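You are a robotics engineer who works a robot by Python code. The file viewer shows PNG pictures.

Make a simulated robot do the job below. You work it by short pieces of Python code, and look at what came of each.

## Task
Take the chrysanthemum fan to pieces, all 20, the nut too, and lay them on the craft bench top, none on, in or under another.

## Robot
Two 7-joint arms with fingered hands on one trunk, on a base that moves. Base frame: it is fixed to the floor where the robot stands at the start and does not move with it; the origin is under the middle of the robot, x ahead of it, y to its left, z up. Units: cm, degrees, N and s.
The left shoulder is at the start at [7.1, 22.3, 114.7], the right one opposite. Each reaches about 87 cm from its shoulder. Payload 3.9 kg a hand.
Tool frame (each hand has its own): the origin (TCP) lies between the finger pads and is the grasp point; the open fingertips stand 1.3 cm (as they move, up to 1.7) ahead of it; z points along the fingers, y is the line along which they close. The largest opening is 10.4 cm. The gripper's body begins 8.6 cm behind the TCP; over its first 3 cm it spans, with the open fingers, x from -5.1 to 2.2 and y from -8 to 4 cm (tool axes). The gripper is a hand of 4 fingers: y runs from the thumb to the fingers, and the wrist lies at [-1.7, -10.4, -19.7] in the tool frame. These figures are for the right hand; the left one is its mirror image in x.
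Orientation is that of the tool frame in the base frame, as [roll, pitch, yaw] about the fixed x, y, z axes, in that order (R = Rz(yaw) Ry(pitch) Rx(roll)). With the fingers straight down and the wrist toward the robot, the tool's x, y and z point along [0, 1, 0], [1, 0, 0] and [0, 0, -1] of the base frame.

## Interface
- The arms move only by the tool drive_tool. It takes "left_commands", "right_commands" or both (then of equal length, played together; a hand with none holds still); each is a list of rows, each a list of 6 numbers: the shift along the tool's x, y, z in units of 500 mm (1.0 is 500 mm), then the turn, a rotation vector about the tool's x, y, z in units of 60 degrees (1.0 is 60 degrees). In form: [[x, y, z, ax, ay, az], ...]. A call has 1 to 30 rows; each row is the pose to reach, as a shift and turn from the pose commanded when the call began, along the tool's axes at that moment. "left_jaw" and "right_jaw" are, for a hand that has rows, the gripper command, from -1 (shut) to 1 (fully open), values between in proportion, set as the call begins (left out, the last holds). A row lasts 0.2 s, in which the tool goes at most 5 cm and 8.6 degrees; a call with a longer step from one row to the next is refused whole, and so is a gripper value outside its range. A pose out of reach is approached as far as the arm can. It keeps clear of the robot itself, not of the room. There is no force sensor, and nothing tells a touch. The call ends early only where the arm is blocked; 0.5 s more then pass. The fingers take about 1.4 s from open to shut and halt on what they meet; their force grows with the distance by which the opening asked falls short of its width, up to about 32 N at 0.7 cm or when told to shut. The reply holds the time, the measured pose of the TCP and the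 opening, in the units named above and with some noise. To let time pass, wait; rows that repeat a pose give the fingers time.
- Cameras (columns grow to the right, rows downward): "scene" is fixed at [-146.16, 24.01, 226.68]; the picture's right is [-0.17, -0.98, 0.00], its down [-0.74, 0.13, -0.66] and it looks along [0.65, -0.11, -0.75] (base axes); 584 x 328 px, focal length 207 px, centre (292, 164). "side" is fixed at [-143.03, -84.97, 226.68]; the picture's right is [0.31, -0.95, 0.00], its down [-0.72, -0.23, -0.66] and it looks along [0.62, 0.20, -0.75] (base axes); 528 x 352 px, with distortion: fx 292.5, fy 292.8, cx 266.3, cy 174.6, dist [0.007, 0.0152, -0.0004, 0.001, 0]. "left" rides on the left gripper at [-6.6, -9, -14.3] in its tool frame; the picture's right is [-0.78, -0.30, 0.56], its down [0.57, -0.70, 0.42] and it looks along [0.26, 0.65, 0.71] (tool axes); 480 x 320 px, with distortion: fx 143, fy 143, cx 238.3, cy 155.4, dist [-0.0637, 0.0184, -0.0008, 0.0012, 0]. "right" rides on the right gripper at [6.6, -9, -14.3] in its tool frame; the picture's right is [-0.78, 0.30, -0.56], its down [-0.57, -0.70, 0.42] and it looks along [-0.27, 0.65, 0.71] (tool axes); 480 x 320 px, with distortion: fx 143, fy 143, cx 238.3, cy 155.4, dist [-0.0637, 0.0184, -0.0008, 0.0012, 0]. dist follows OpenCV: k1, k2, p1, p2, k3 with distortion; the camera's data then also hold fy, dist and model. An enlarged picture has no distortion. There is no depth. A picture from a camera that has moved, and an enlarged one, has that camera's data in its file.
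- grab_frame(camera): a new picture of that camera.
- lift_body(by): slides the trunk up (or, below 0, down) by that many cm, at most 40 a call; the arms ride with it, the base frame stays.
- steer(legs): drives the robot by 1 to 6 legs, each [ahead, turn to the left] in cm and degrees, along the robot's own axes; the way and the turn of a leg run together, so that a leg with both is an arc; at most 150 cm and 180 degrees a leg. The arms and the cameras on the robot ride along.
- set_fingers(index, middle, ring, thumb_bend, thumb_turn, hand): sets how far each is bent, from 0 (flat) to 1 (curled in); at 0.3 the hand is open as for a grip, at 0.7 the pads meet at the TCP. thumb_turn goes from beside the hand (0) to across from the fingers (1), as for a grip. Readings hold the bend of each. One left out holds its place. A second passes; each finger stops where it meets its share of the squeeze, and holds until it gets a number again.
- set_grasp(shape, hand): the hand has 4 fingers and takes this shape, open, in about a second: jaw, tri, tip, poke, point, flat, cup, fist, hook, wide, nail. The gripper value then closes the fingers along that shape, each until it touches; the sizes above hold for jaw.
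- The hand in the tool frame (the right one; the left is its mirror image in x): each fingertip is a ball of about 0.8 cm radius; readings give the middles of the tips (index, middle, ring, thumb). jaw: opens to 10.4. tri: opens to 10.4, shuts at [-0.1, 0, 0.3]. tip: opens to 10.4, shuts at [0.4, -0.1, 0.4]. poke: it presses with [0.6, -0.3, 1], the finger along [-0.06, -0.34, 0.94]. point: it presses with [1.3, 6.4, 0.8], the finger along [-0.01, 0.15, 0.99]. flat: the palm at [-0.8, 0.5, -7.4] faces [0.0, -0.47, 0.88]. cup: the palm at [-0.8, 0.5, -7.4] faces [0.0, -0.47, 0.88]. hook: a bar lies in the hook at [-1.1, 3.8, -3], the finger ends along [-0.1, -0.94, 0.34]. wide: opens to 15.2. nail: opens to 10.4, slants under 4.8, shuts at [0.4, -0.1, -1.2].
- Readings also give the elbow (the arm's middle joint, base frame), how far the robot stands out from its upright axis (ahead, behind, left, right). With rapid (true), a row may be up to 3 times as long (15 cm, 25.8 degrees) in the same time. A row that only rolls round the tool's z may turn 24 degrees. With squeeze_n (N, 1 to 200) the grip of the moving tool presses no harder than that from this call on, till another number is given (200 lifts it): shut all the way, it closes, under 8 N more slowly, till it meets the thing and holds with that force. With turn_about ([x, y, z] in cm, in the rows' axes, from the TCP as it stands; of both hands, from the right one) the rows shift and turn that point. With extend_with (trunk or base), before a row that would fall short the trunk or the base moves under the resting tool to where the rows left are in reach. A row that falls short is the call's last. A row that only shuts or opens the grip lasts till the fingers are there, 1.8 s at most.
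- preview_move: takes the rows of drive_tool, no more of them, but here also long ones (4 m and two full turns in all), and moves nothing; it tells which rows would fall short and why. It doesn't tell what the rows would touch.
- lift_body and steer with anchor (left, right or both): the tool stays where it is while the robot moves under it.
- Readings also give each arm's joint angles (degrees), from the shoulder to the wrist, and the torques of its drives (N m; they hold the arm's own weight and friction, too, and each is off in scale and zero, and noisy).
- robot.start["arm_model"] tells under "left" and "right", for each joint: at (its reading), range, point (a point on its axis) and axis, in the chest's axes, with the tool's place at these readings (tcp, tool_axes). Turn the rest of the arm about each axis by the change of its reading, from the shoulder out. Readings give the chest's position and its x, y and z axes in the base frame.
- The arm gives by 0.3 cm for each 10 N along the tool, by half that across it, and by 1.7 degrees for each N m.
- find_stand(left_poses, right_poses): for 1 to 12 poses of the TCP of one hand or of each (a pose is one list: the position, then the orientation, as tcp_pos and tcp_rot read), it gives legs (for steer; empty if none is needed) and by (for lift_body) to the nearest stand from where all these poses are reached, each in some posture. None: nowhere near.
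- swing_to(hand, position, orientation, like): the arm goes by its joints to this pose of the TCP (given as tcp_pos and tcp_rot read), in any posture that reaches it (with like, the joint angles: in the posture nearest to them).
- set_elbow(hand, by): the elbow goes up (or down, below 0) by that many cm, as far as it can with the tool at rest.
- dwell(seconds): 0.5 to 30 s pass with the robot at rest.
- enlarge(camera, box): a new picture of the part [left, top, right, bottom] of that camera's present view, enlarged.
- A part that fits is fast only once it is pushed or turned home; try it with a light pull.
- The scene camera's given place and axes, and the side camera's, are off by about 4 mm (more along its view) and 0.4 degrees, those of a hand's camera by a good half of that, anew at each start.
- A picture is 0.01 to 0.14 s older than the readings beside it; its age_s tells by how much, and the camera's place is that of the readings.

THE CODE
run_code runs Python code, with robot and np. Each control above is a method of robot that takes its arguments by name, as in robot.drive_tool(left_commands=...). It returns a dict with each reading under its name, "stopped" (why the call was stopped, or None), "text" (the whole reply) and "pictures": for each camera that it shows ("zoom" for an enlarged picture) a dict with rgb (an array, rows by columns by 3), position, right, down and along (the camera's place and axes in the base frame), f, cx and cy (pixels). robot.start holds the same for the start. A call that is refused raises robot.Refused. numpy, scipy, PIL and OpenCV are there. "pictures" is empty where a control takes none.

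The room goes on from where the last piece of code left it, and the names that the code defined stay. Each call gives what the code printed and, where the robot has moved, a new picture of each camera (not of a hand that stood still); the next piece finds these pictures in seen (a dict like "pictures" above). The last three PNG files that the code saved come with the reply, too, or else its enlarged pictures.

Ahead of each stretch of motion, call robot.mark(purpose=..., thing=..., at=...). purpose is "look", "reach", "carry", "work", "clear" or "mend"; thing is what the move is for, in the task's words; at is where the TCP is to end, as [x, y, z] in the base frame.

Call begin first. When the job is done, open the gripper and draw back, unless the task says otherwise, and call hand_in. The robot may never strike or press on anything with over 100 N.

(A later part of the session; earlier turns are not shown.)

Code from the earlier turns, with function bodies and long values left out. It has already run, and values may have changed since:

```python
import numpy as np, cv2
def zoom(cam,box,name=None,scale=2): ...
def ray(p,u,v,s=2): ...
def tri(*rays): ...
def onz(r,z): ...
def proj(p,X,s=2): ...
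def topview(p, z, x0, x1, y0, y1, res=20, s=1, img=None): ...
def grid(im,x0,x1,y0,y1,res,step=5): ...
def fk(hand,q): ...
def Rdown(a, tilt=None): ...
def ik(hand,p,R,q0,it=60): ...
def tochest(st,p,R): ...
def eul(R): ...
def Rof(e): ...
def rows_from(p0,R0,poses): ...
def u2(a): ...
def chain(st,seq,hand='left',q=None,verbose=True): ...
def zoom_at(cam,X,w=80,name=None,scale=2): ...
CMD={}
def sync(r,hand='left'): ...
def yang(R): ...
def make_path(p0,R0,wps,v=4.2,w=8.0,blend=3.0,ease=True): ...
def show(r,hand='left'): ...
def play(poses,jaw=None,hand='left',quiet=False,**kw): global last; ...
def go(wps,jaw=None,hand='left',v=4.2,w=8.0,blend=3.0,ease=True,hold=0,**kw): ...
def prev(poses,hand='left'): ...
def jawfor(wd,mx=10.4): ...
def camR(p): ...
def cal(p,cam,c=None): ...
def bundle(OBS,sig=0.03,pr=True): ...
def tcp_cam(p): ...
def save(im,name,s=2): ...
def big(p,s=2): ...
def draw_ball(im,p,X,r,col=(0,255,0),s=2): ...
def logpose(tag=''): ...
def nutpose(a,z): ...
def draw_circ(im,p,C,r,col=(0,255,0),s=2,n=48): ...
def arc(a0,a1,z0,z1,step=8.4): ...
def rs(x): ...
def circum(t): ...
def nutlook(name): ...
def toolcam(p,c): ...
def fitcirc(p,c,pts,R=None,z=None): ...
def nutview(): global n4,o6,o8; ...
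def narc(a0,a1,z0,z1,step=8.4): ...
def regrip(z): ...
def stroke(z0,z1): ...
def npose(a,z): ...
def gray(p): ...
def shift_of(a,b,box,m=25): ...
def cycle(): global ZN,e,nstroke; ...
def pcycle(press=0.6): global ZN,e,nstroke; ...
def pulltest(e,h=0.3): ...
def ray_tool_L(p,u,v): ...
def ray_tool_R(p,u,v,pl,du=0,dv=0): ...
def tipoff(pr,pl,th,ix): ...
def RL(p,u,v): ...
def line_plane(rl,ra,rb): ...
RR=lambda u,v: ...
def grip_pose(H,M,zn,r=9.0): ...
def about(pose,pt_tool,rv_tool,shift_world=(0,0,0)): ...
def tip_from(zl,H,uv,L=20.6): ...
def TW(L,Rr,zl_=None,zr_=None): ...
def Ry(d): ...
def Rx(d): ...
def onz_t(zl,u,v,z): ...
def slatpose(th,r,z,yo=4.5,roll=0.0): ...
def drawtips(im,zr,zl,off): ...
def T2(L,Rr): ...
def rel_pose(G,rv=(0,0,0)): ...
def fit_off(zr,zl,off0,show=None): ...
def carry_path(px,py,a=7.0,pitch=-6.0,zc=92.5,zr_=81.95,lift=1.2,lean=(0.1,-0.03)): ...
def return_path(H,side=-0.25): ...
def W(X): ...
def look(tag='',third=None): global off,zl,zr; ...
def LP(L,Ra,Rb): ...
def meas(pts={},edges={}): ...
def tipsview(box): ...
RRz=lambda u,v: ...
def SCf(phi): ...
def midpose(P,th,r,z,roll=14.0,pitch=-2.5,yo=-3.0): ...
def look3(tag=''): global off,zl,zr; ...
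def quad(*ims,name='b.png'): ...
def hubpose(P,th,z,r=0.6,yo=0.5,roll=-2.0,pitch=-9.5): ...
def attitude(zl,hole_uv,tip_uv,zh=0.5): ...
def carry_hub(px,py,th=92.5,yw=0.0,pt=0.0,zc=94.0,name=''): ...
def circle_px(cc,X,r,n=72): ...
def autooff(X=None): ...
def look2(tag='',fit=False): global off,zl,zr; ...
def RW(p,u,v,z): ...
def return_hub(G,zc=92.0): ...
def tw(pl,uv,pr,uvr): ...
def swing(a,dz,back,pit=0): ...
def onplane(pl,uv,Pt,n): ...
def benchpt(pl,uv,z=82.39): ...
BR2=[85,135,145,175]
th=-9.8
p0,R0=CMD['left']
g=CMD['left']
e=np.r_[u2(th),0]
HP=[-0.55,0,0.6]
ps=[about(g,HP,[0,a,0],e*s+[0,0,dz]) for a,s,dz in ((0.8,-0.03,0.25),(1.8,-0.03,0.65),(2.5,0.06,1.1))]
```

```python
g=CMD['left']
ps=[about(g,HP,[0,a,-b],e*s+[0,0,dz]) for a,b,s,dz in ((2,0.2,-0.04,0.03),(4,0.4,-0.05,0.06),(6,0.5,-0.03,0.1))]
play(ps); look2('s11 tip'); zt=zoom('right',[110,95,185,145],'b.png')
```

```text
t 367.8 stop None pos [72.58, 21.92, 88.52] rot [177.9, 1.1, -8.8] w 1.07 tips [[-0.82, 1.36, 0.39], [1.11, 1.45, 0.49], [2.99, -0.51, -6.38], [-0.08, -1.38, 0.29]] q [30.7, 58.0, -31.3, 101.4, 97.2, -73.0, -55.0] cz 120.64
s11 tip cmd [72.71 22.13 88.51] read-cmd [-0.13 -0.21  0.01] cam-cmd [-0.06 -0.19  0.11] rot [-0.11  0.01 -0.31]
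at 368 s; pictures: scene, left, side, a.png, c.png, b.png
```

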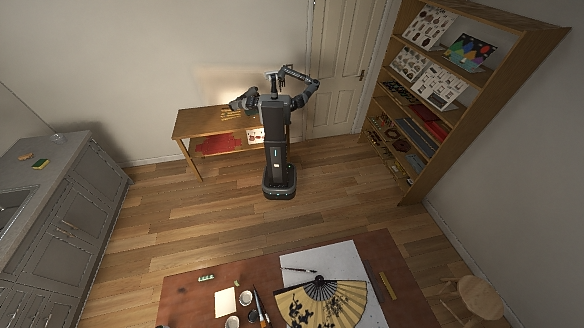

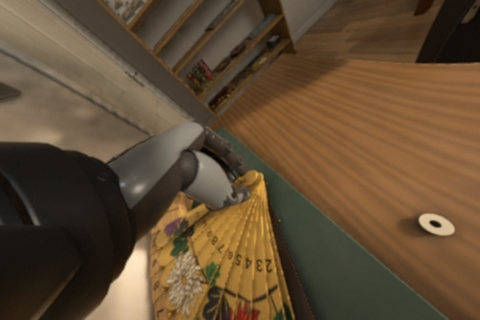

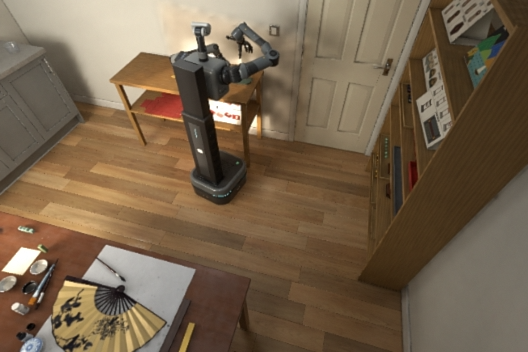

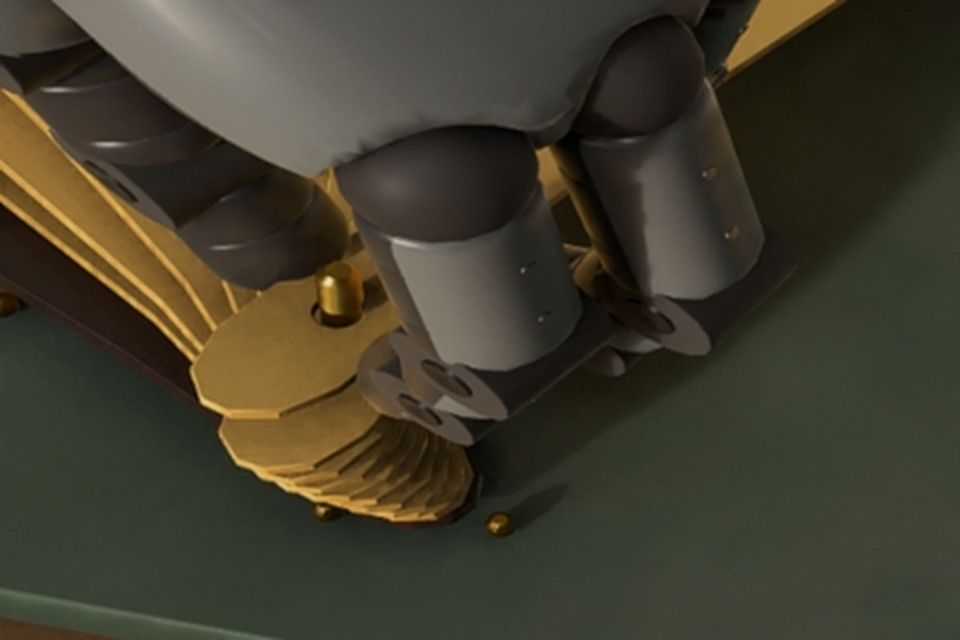

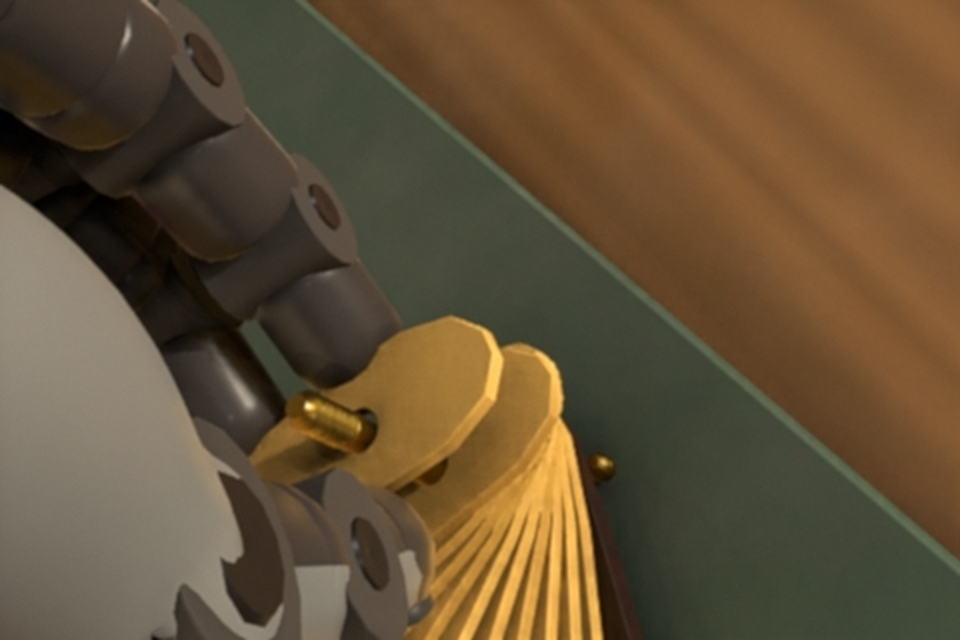

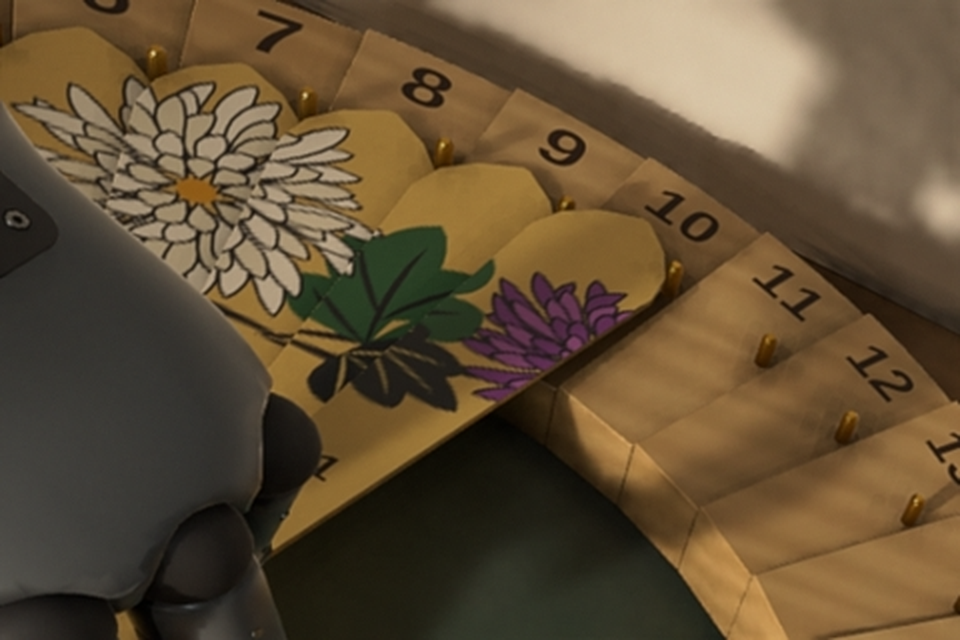

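```python
g=CMD['left']
ps=[about(g,HP,[0,a,0],e*s+[0,0,dz]) for a,s,dz in ((0,-0.2,-0.03),(0.8,-0.24,0.0),(1.6,-0.16,0.12),(2.2,-0.1,0.3),(2.5,-0.05,0.55))]
play(ps); look2('s11 thr'); zt=zoom('right',[110,95,185,145],'b.png')
```

```text
t 369.0 stop None pos [72.41, 22.01, 89.0] rot [177.9, -1.4, -8.5] w 1.07 tips [[-0.79, 1.52, 0.42], [1.09, 1.44, 0.38], [2.99, -0.51, -6.38], [-0.08, -1.38, 0.29]] q [29.0, 59.4, -30.2, 104.2, 96.2, -71.0, -54.9] cz 120.65
s11 thr cmd [72.64 22.15 89.09] read-cmd [-0.23 -0.14 -0.09] cam-cmd [-0.01 -0.06  0.01] rot [-0.26  0.03 -0.04]
at 369 s; pictures: scene, left, side, a.png, c.png, b.png
```

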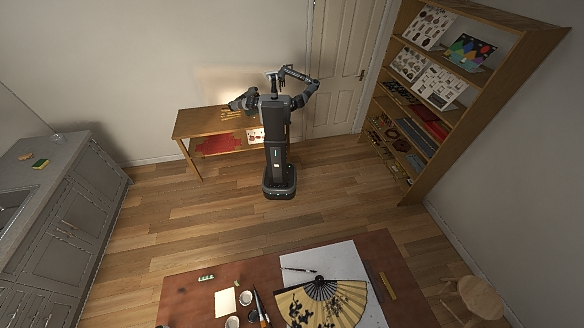

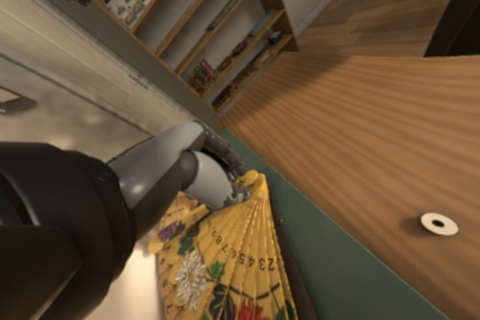

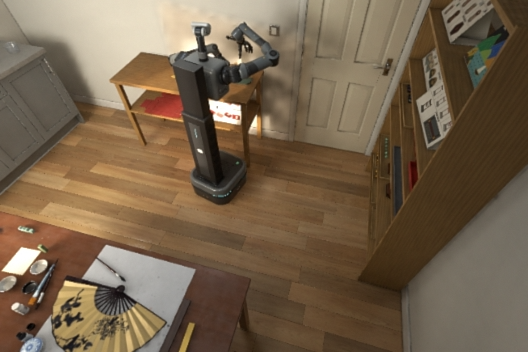

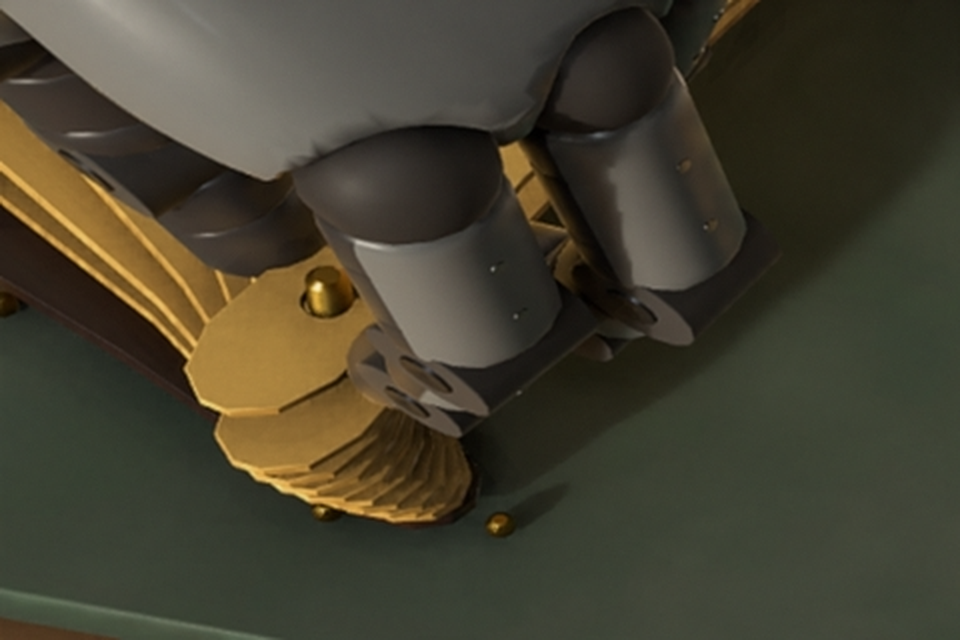

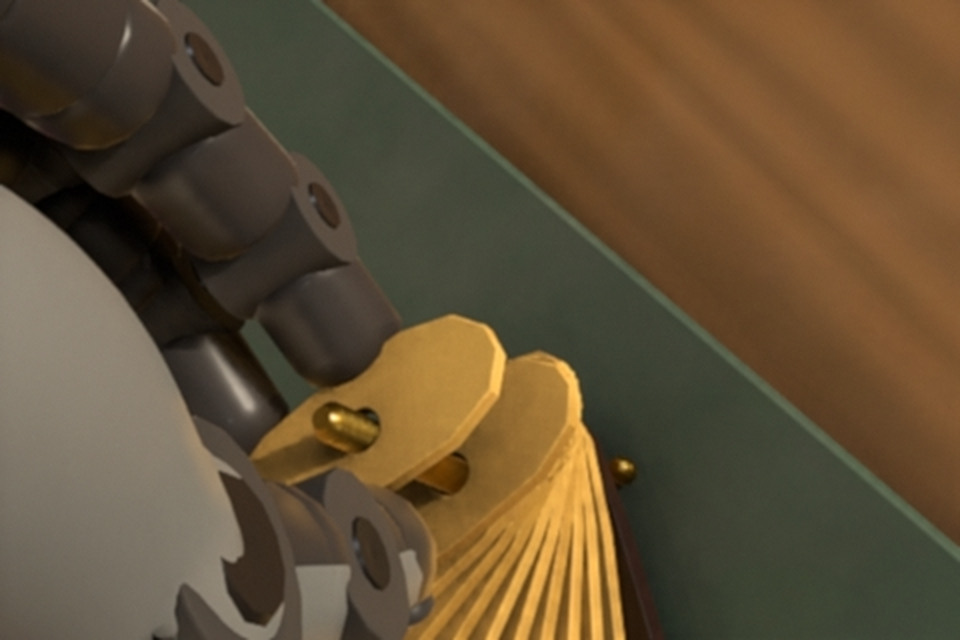

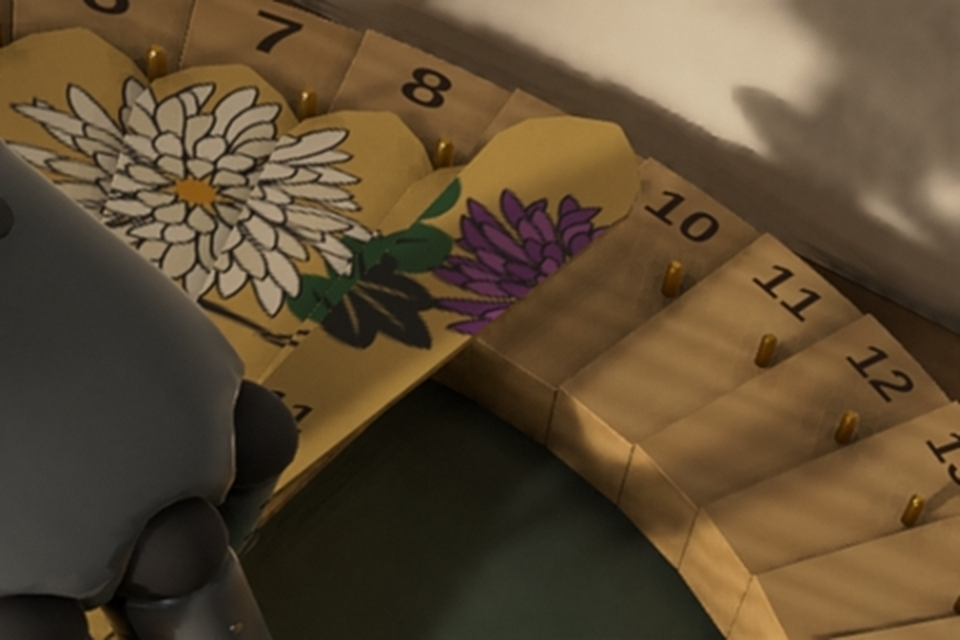

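```python
g=CMD['left']
ps=[about(g,HP,[0,a,0],e*s+[0,0,dz]) for a,s,dz in ((-0.6,0.05,0.3),(-1.2,0.1,0.7),(-1.5,0.14,1.3),(-1.5,0.14,2.0))]
play(ps); look2('s11 off'); zl2=zoom('left',[130,150,310,270],'c.png')
```

```text
t 370.2 stop None pos [72.65, 21.85, 90.87] rot [178.0, -0.3, -8.6] w 1.1 tips [[-0.79, 1.52, 0.42], [1.05, 1.31, 0.44], [2.99, -0.51, -6.38], [-0.08, -1.38, 0.29]] q [30.9, 59.7, -29.4, 104.1, 97.9, -73.5, -53.1] cz 120.65
s11 off cmd [72.79 22.12 91.07] read-cmd [-0.14 -0.27 -0.2 ] cam-cmd [-0.12 -0.28 -0.03] rot [-0.16 -0.2   0.07]
at 370 s; pictures: scene, left, side, a.png, c.png
```

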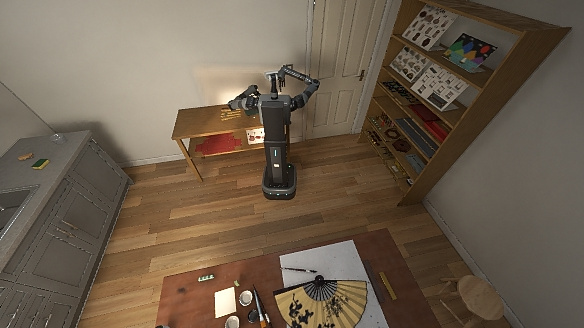

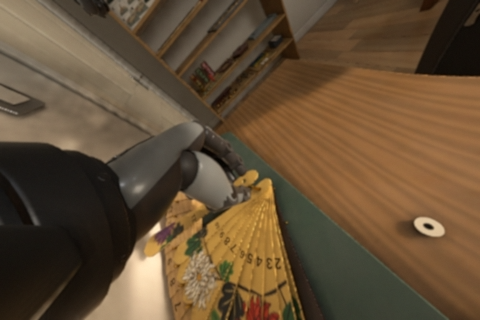

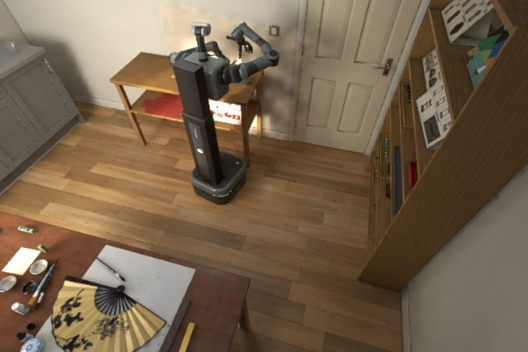

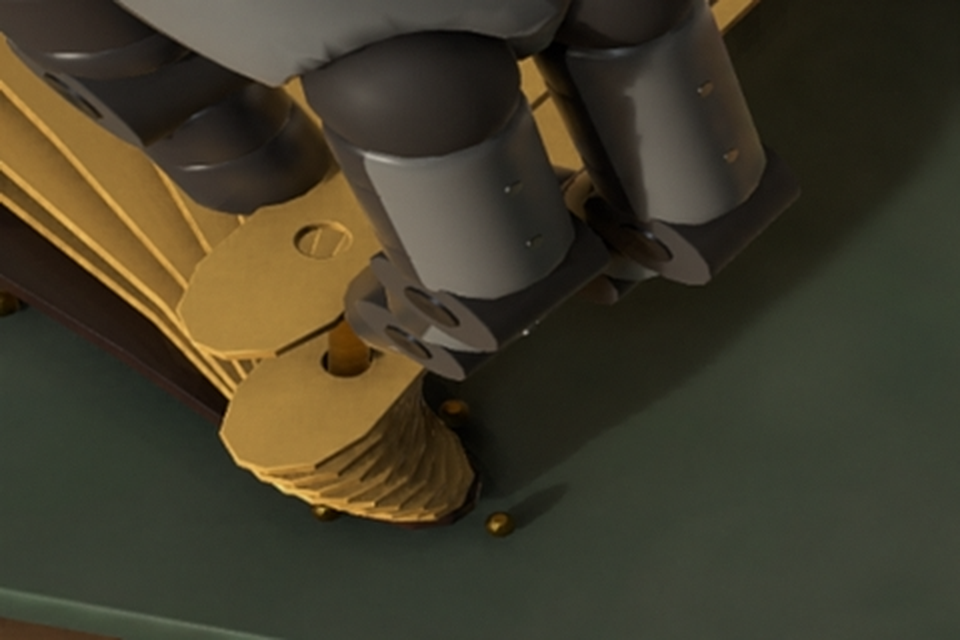

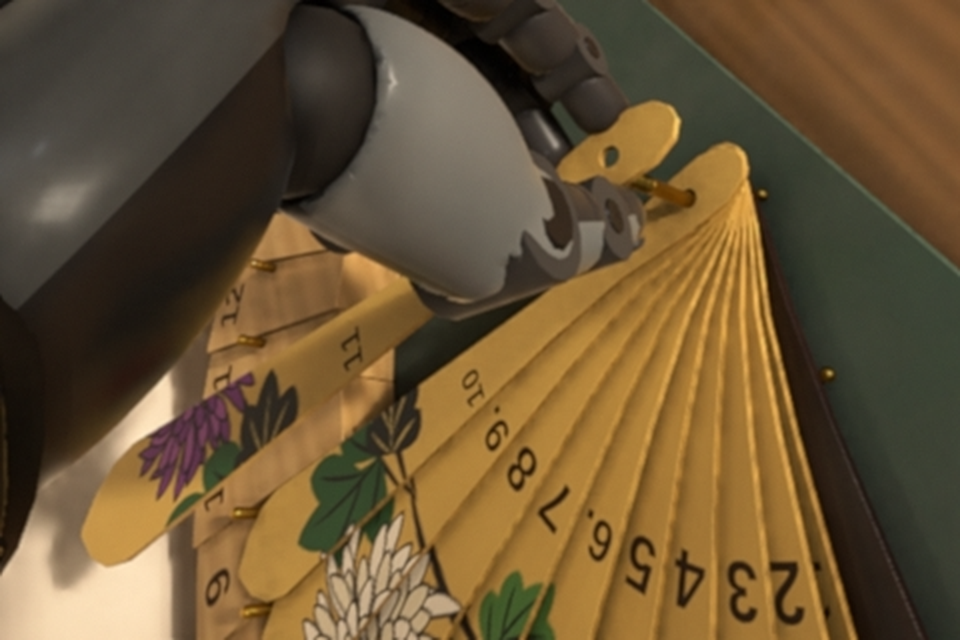

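```python
Hh,yw,pt=attitude(zl2,(610,156),(88,553))
ps=carry_hub(61.1,52.8,th=102.5,yw=yw,pt=pt)
robot.mark(purpose='carry',thing='slat 11',at=ps[-1][0].round(1).tolist())
play(ps); zl2=zoom('left',[120,120,360,300],'c.png')
```

```text
hole [-0.61 -0.01  0.5 ] tip [19.89 -1.93 -0.02] yaw -5.4 tip down -1.5
19 tip max x 92.4 tip z [91.8 93.3 92.1 90.9 89.7 84.7 82.9]
t 374.2 stop None pos [61.09, 52.67, 83.63] rot [179.8, 2.8, 96.8] w 1.13 tips [[-0.79, 1.52, 0.42], [1.05, 1.31, 0.44], [2.99, -0.51, -6.38], [-0.08, -1.38, 0.29]] q [-48.6, 55.9, 14.0, 127.7, 31.9, -43.4, 40.8] cz 120.71
at 374 s; pictures: scene, left, side, c.png
```

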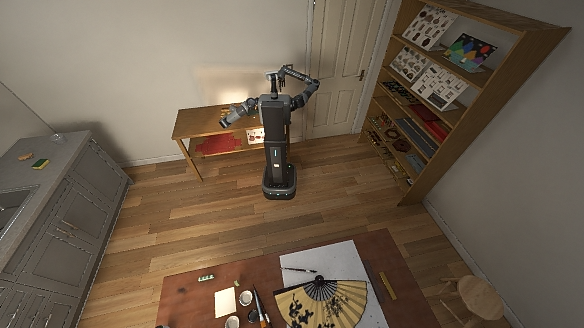

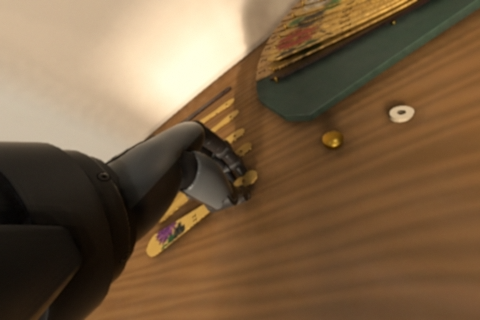

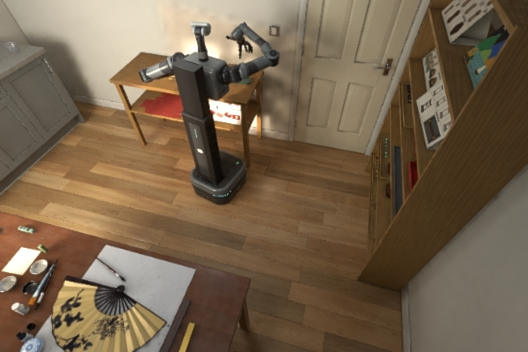

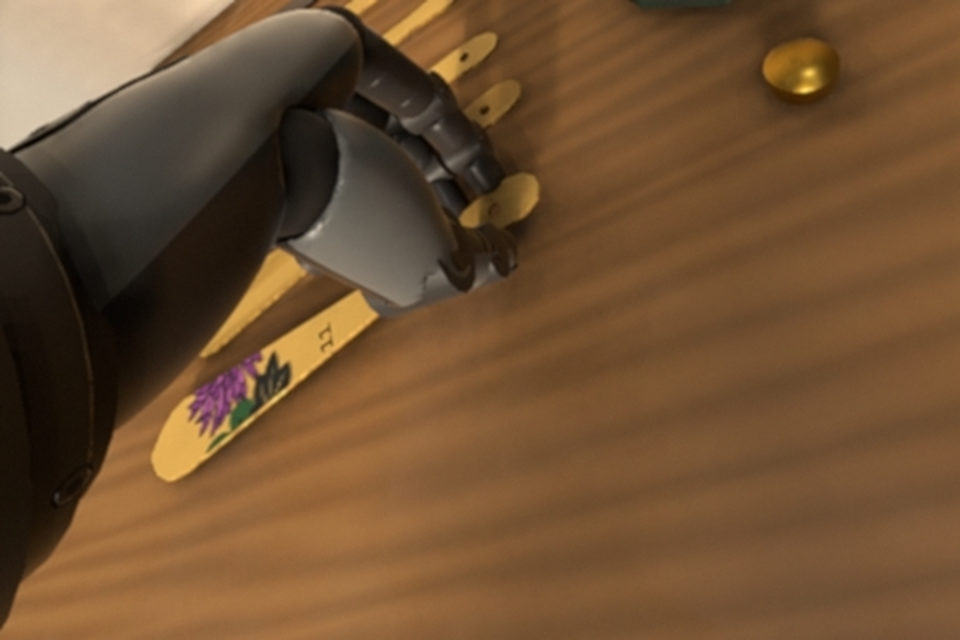

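```python
robot.mark(purpose='clear',thing='slat 11',at=(CMD['left'][0]+[0,0,2.4]).round(1).tolist())
play([CMD['left']],jaw=jawfor(3.6)); zl2=zoom('left',[120,120,360,300],'c.png')
z1=zoom('right',BR2,'a.png'); zt=zoom('right',[100,85,175,135],'b.png')
```

```text
t 375.6 stop None pos [61.11, 52.67, 83.61] rot [179.8, 2.8, 96.8] w 3.48 tips [[-0.87, 2.62, 0.35], [1.1, 2.45, 0.43], [3.01, -0.69, -5.56], [-0.02, -2.69, 0.34]] q [-48.6, 55.9, 14.0, 127.7, 31.9, -43.4, 40.8] cz 120.71
at 376 s; pictures: scene, left, side, c.png, a.png, b.png
```

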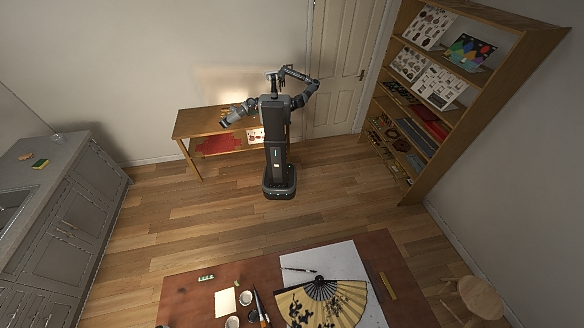

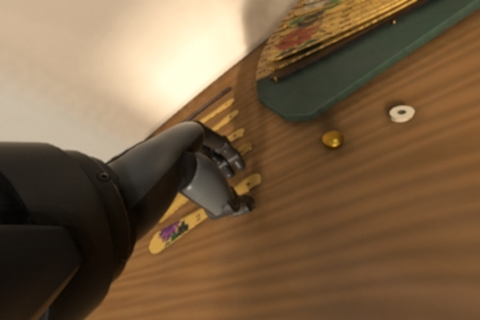

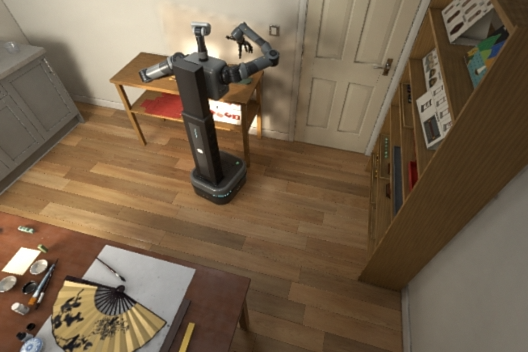

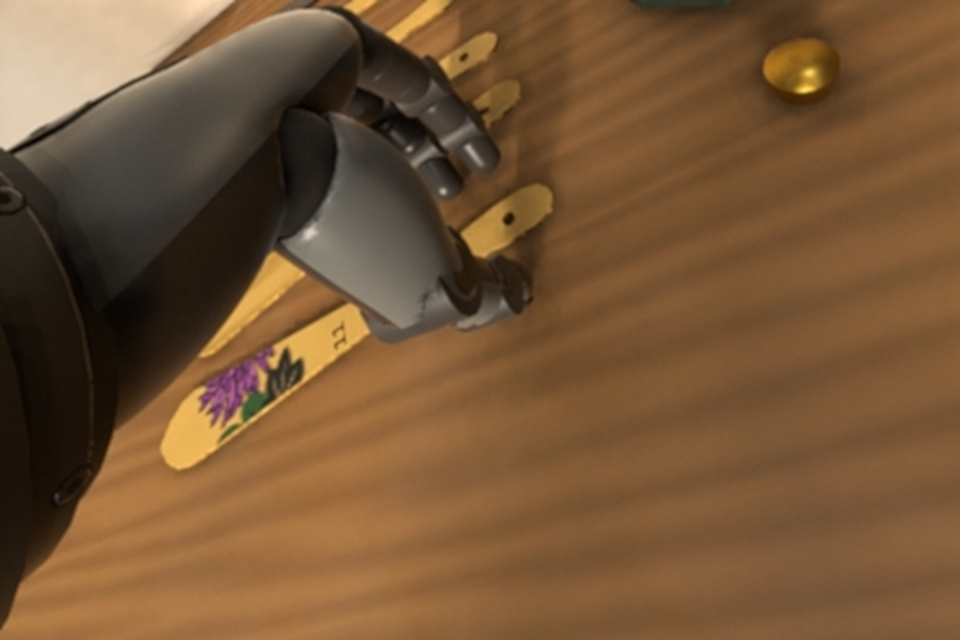

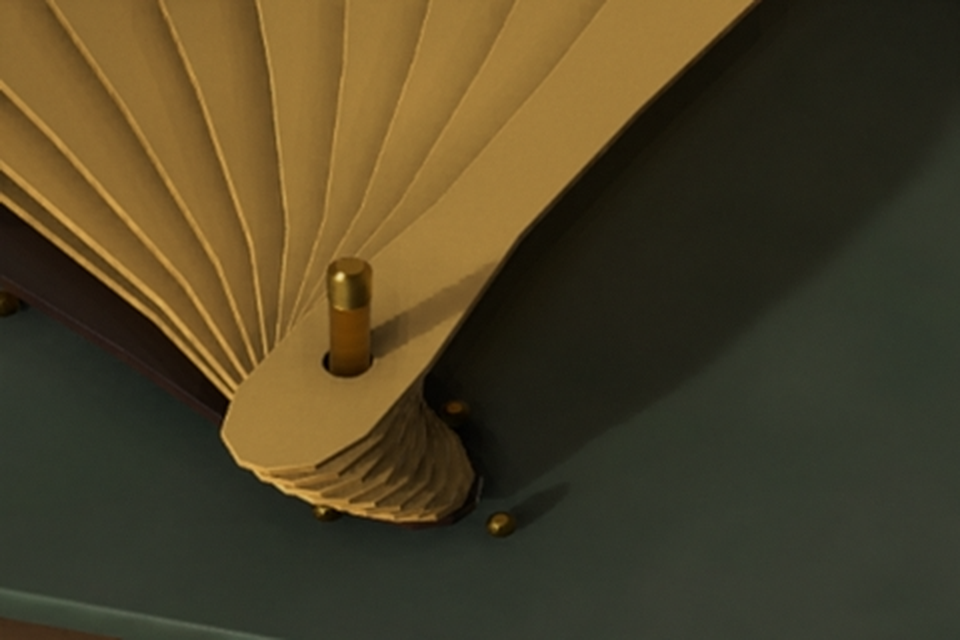

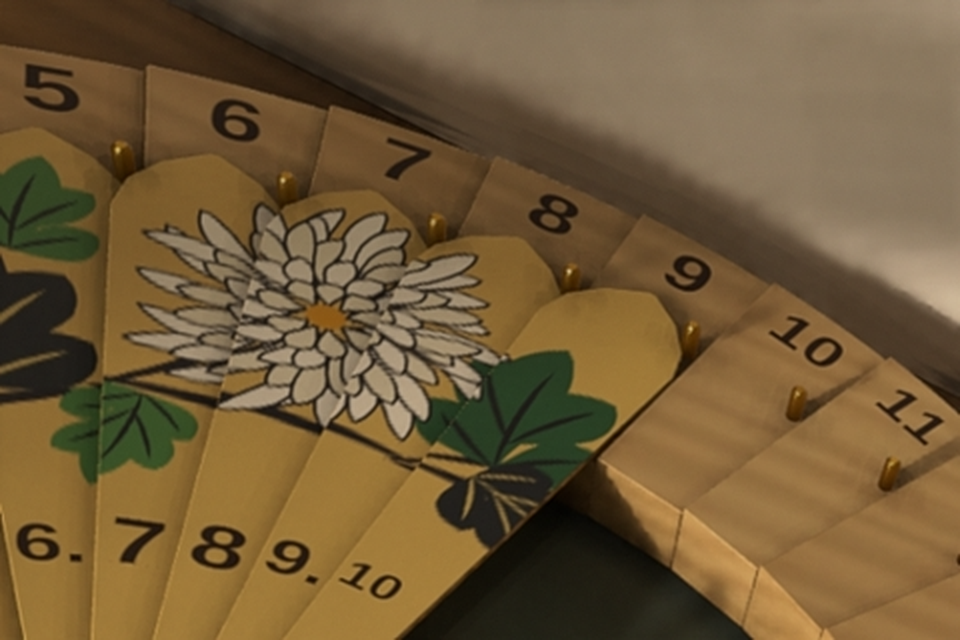

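```python
print(benchpt(zl2,(509,218)),benchpt(zl2,(167,462)))
Hh=RW(z1,347,363,86.53); T_=RW(zt,654,293,86.16); th=np.degrees(np.arctan2(*(T_-Hh)[1::-1])); print(Hh,th,RW(z1,350,266,89.15))
P=Hh[:2]+[-0.12,0.05]; z=86.50
G=hubpose(P,th,z,yo=0); ps=return_hub(G)
robot.mark(purpose='reach',thing='slat 10',at=G[0].round(1).tolist())
play(ps); look2('s10',fit=True)
```

```text
[61.1 52.1 82.4] [57.  71.7 82.4]
[72.17 22.16 86.53] -0.8497793910294938 [72.65 22.11 89.15]
t 379.9 stop None pos [72.63, 21.95, 86.84] rot [177.8, 9.1, -1.3] w 3.49 tips [[-0.87, 2.62, 0.35], [1.1, 2.45, 0.43], [3.01, -0.69, -5.56], [-0.02, -2.69, 0.34]] q [31.8, 56.0, -33.2, 96.1, 98.5, -73.3, -48.2] cz 120.72
s10 cmd [72.73 22.18 86.99] read-cmd [-0.1  -0.23 -0.15] cam-cmd [-0.03 -0.11 -0.06] rot [-0.19 -0.24 -0.31]
offset fit (np.float64(25.86918854413794), (np.float64(-15.0), np.float64(-5.0)))
at 380 s; pictures: scene, left, side, c.png, a.png
```

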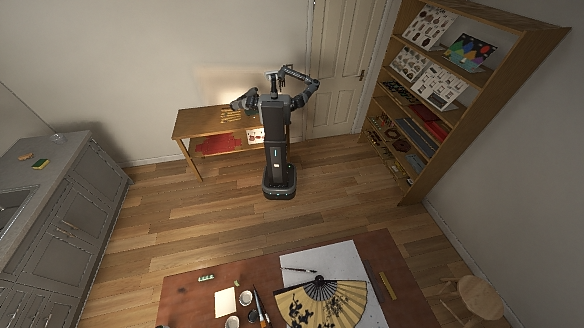

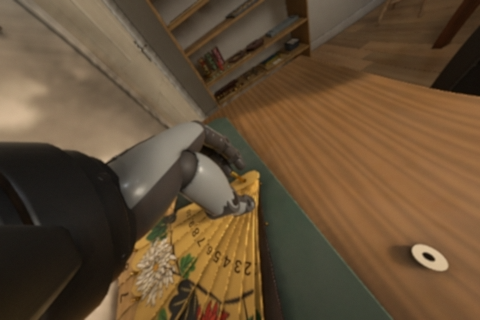

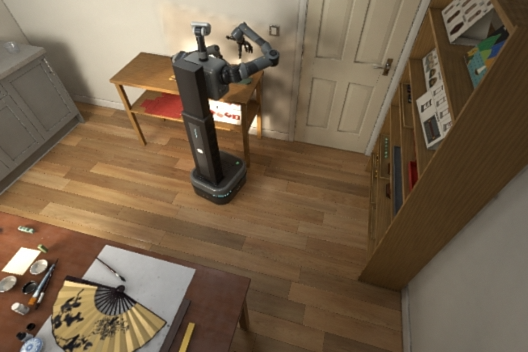

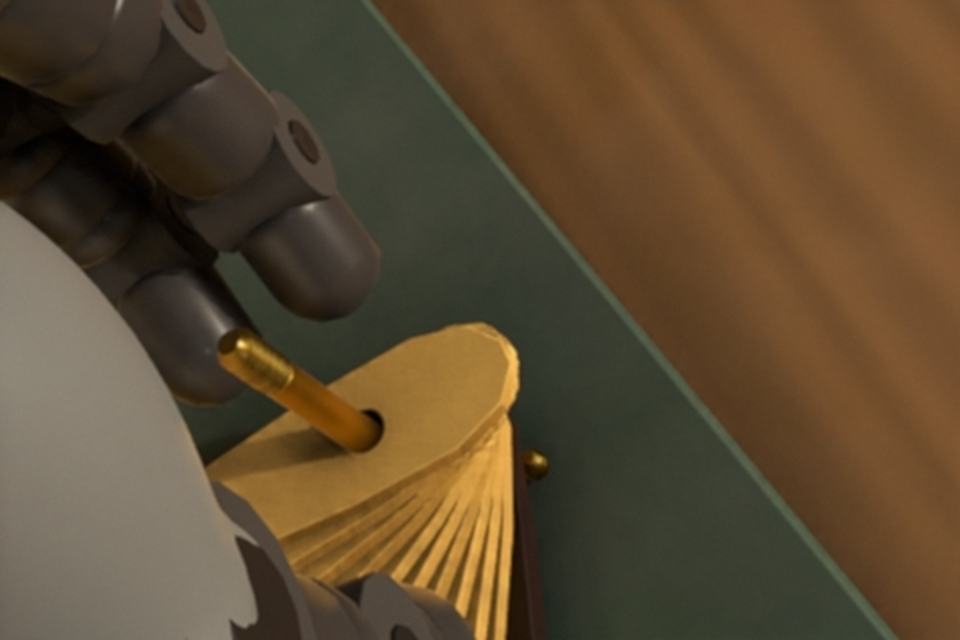

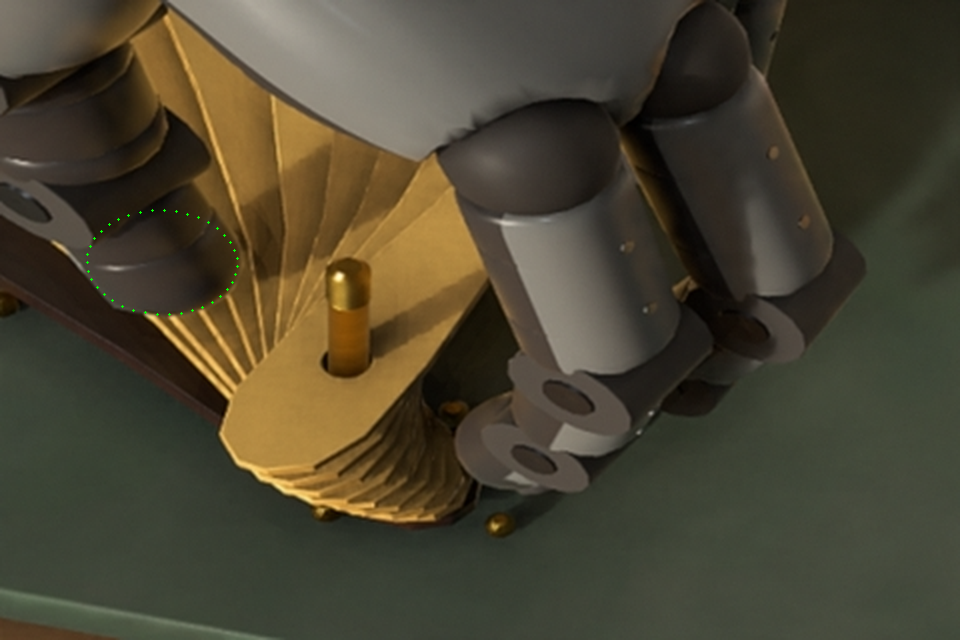

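```python
m=meas({'hole':((361,431),(346,363)),'top':((230,346),(348,266))})
```

```text
hole [-0.49  0.07  0.55] [0.07, 0.07] [72.16 22.1  86.54]
top [-0.5   0.22 -2.13] [0.1, 0.1] [72.59 22.03 89.18]
at 380 s; pictures: none, as the robot has not moved
```

```python
play([CMD['left']],jaw=-1,squeeze_n=6)
g0=CMD['left']; e=np.r_[u2(th),0]; lean=np.array([0.16,-0.025,0])
def lp(dz,s,a,k=0): return about(g0,HP,[0,a,0],e*s+[0,0,dz]+lean*dz*k)
ps=[lp(0.2,-0.15,2.5),lp(0.55,-0.2,5.5),lp(0.95,-0.14,8),lp(1.35,-0.02,9)]
robot.mark(purpose='work',thing='slat 10 off the post',at=(g0[0]+[0.3,0,4.4]).round(1).tolist())
play(ps); look2('s10 up'); zt=zoom('right',[100,85,175,135],'b.png')
```

```text
t 381.2 stop None pos [72.44, 21.93, 86.88] rot [177.8, 9.1, -1.3] w 1.18 tips [[-0.72, 1.44, 0.4], [1.17, 1.44, 0.45], [2.97, -0.68, -5.52], [0.01, -1.51, 0.25]] q [31.8, 56.0, -33.1, 96.1, 98.5, -73.4, -48.1] cz 120.72
t 382.5 stop None pos [72.28, 21.98, 88.28] rot [177.9, 0.2, -0.7] w 1.27 tips [[-0.83, 1.35, 0.39], [1.17, 1.44, 0.45], [3.01, -0.68, -6.19], [0.03, -1.33, 0.27]] q [26.9, 60.4, -30.8, 106.2, 93.3, -66.3, -46.9] cz 120.72
s10 up cmd [72.63 22.18 88.44] read-cmd [-0.35 -0.2  -0.16] cam-cmd [-0.09 -0.16 -0.08] rot [-0.19 -0.32 -0.23]
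at 382 s; pictures: scene, left, side, a.png, c.png, b.png
```

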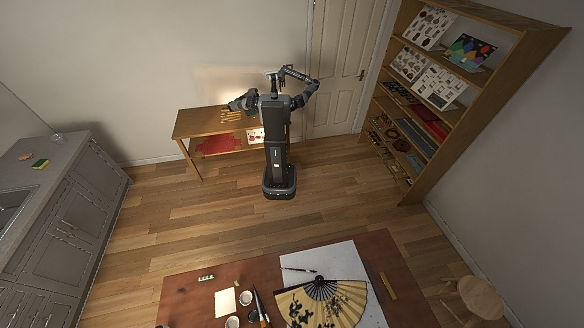

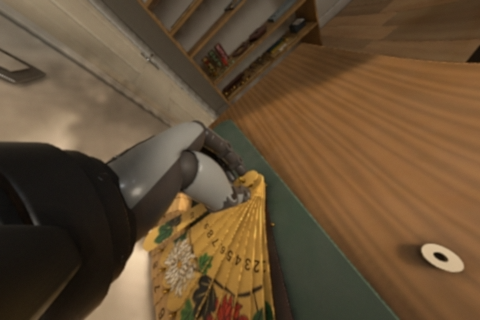

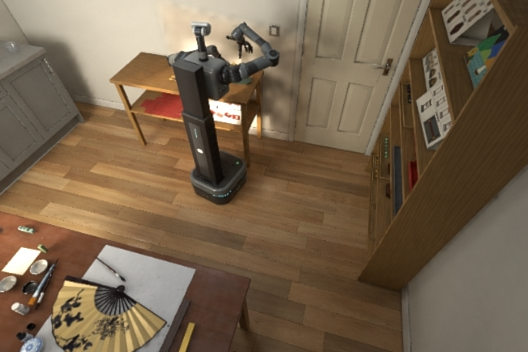

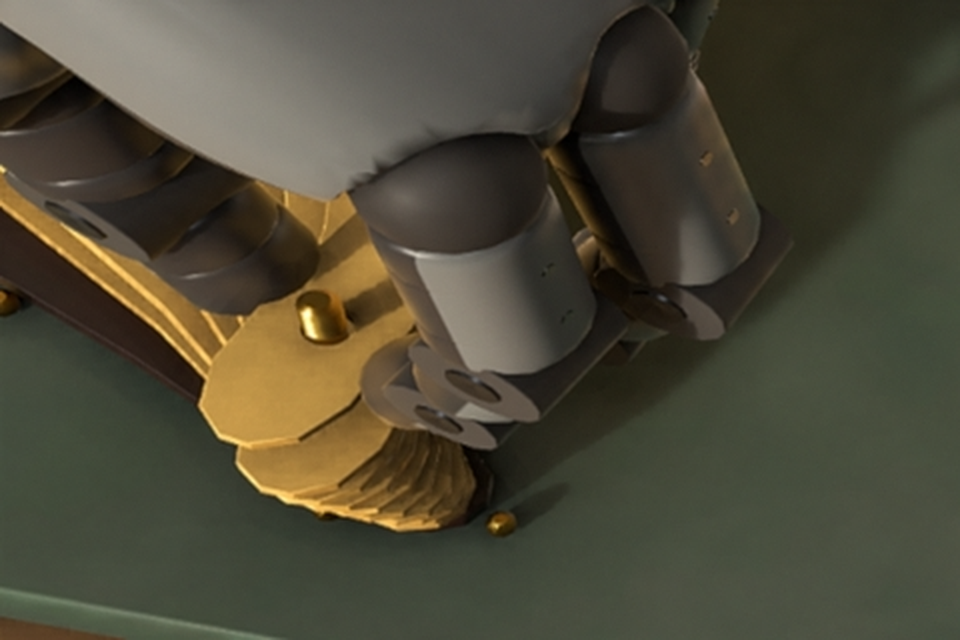

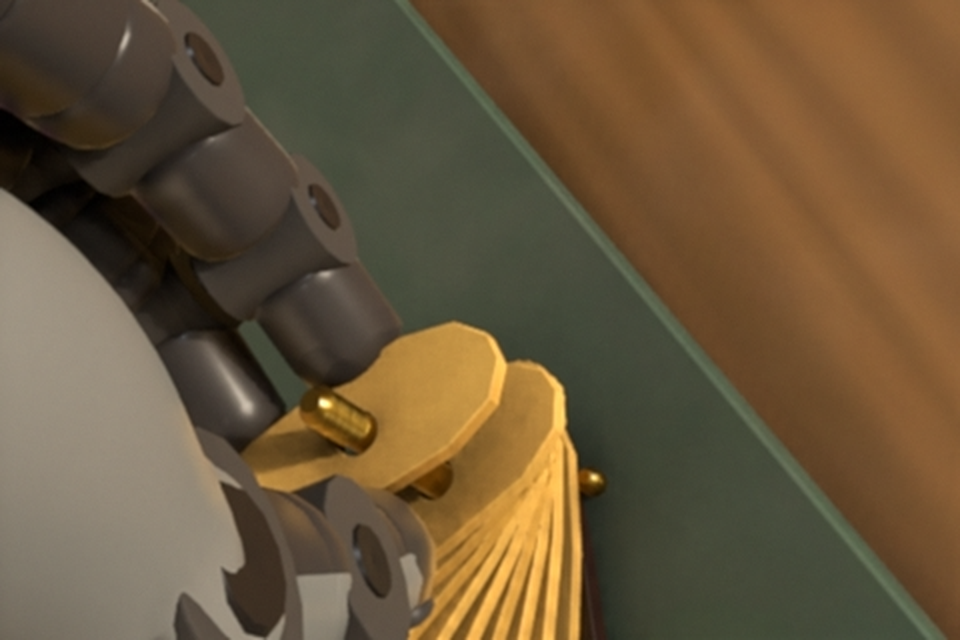

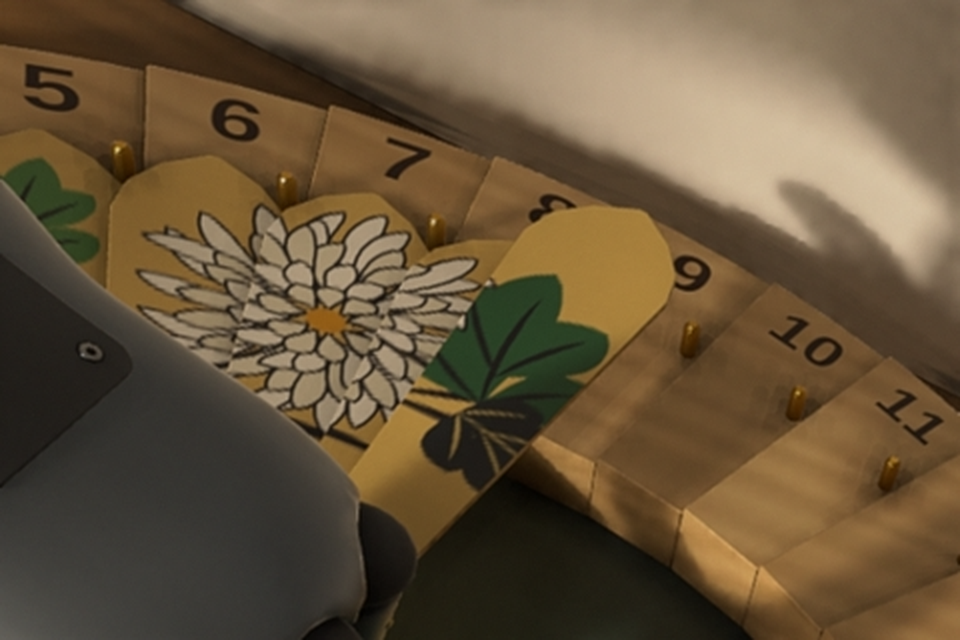

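```python
m=meas({'hole':((355,433),(324,331)),'top':((311,404),(315,300))})
za=zoom('right',[95,147,119,163],'a.png'); zb=zoom('left',[234,171,258,187],'c.png')
```

```text
hole [-0.61 -0.13  0.24] [0.02, 0.02] [72.02 22.31 88.2 ]
top [-0.61 -0.1  -0.75] [0.05, 0.05] [72.02 22.31 89.19]
at 382 s; pictures: a.png, c.png
```

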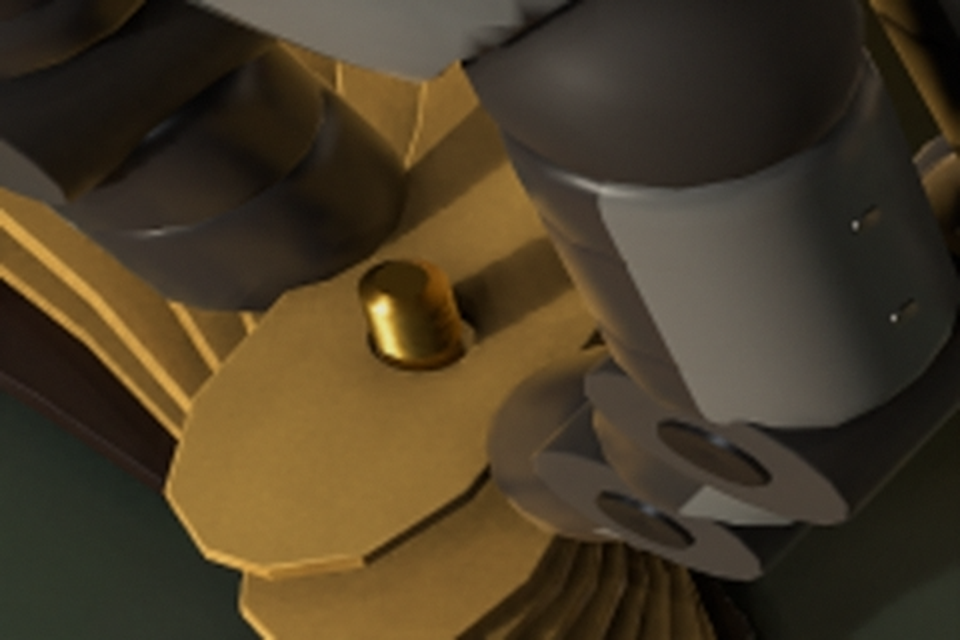

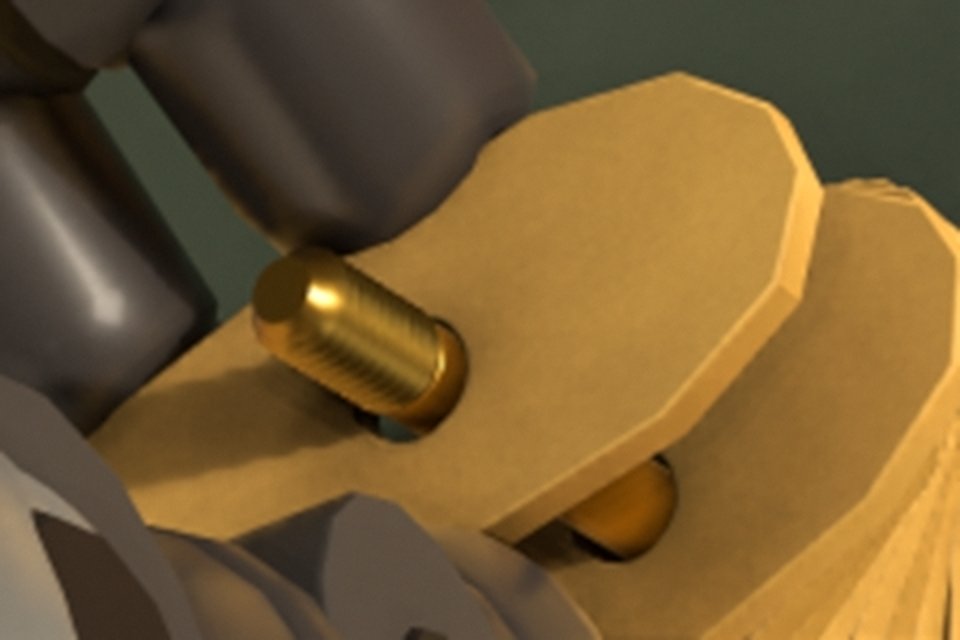

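```python
ps=[lp(1.45,-0.08,8.7),lp(1.65,-0.12,8.4),lp(1.95,-0.14,8.2),lp(2.35,-0.14,8.2)]
play(ps); look2('s10 thr')
```

```text
t 383.6 stop None pos [72.17, 22.16, 89.39] rot [178.0, 1.3, -0.8] w 1.28 tips [[-0.83, 1.35, 0.39], [1.17, 1.44, 0.45], [3.01, -0.68, -6.19], [0.03, -1.33, 0.27]] q [27.8, 60.9, -30.2, 106.3, 94.7, -67.9, -46.0] cz 120.72
s10 thr cmd [72.51 22.18 89.43] read-cmd [-0.34 -0.02 -0.04] cam-cmd [-0.16 -0.07 -0.11] rot [-0.12  0.07 -0.14]
at 384 s; pictures: scene, left, side, a.png, c.png
```

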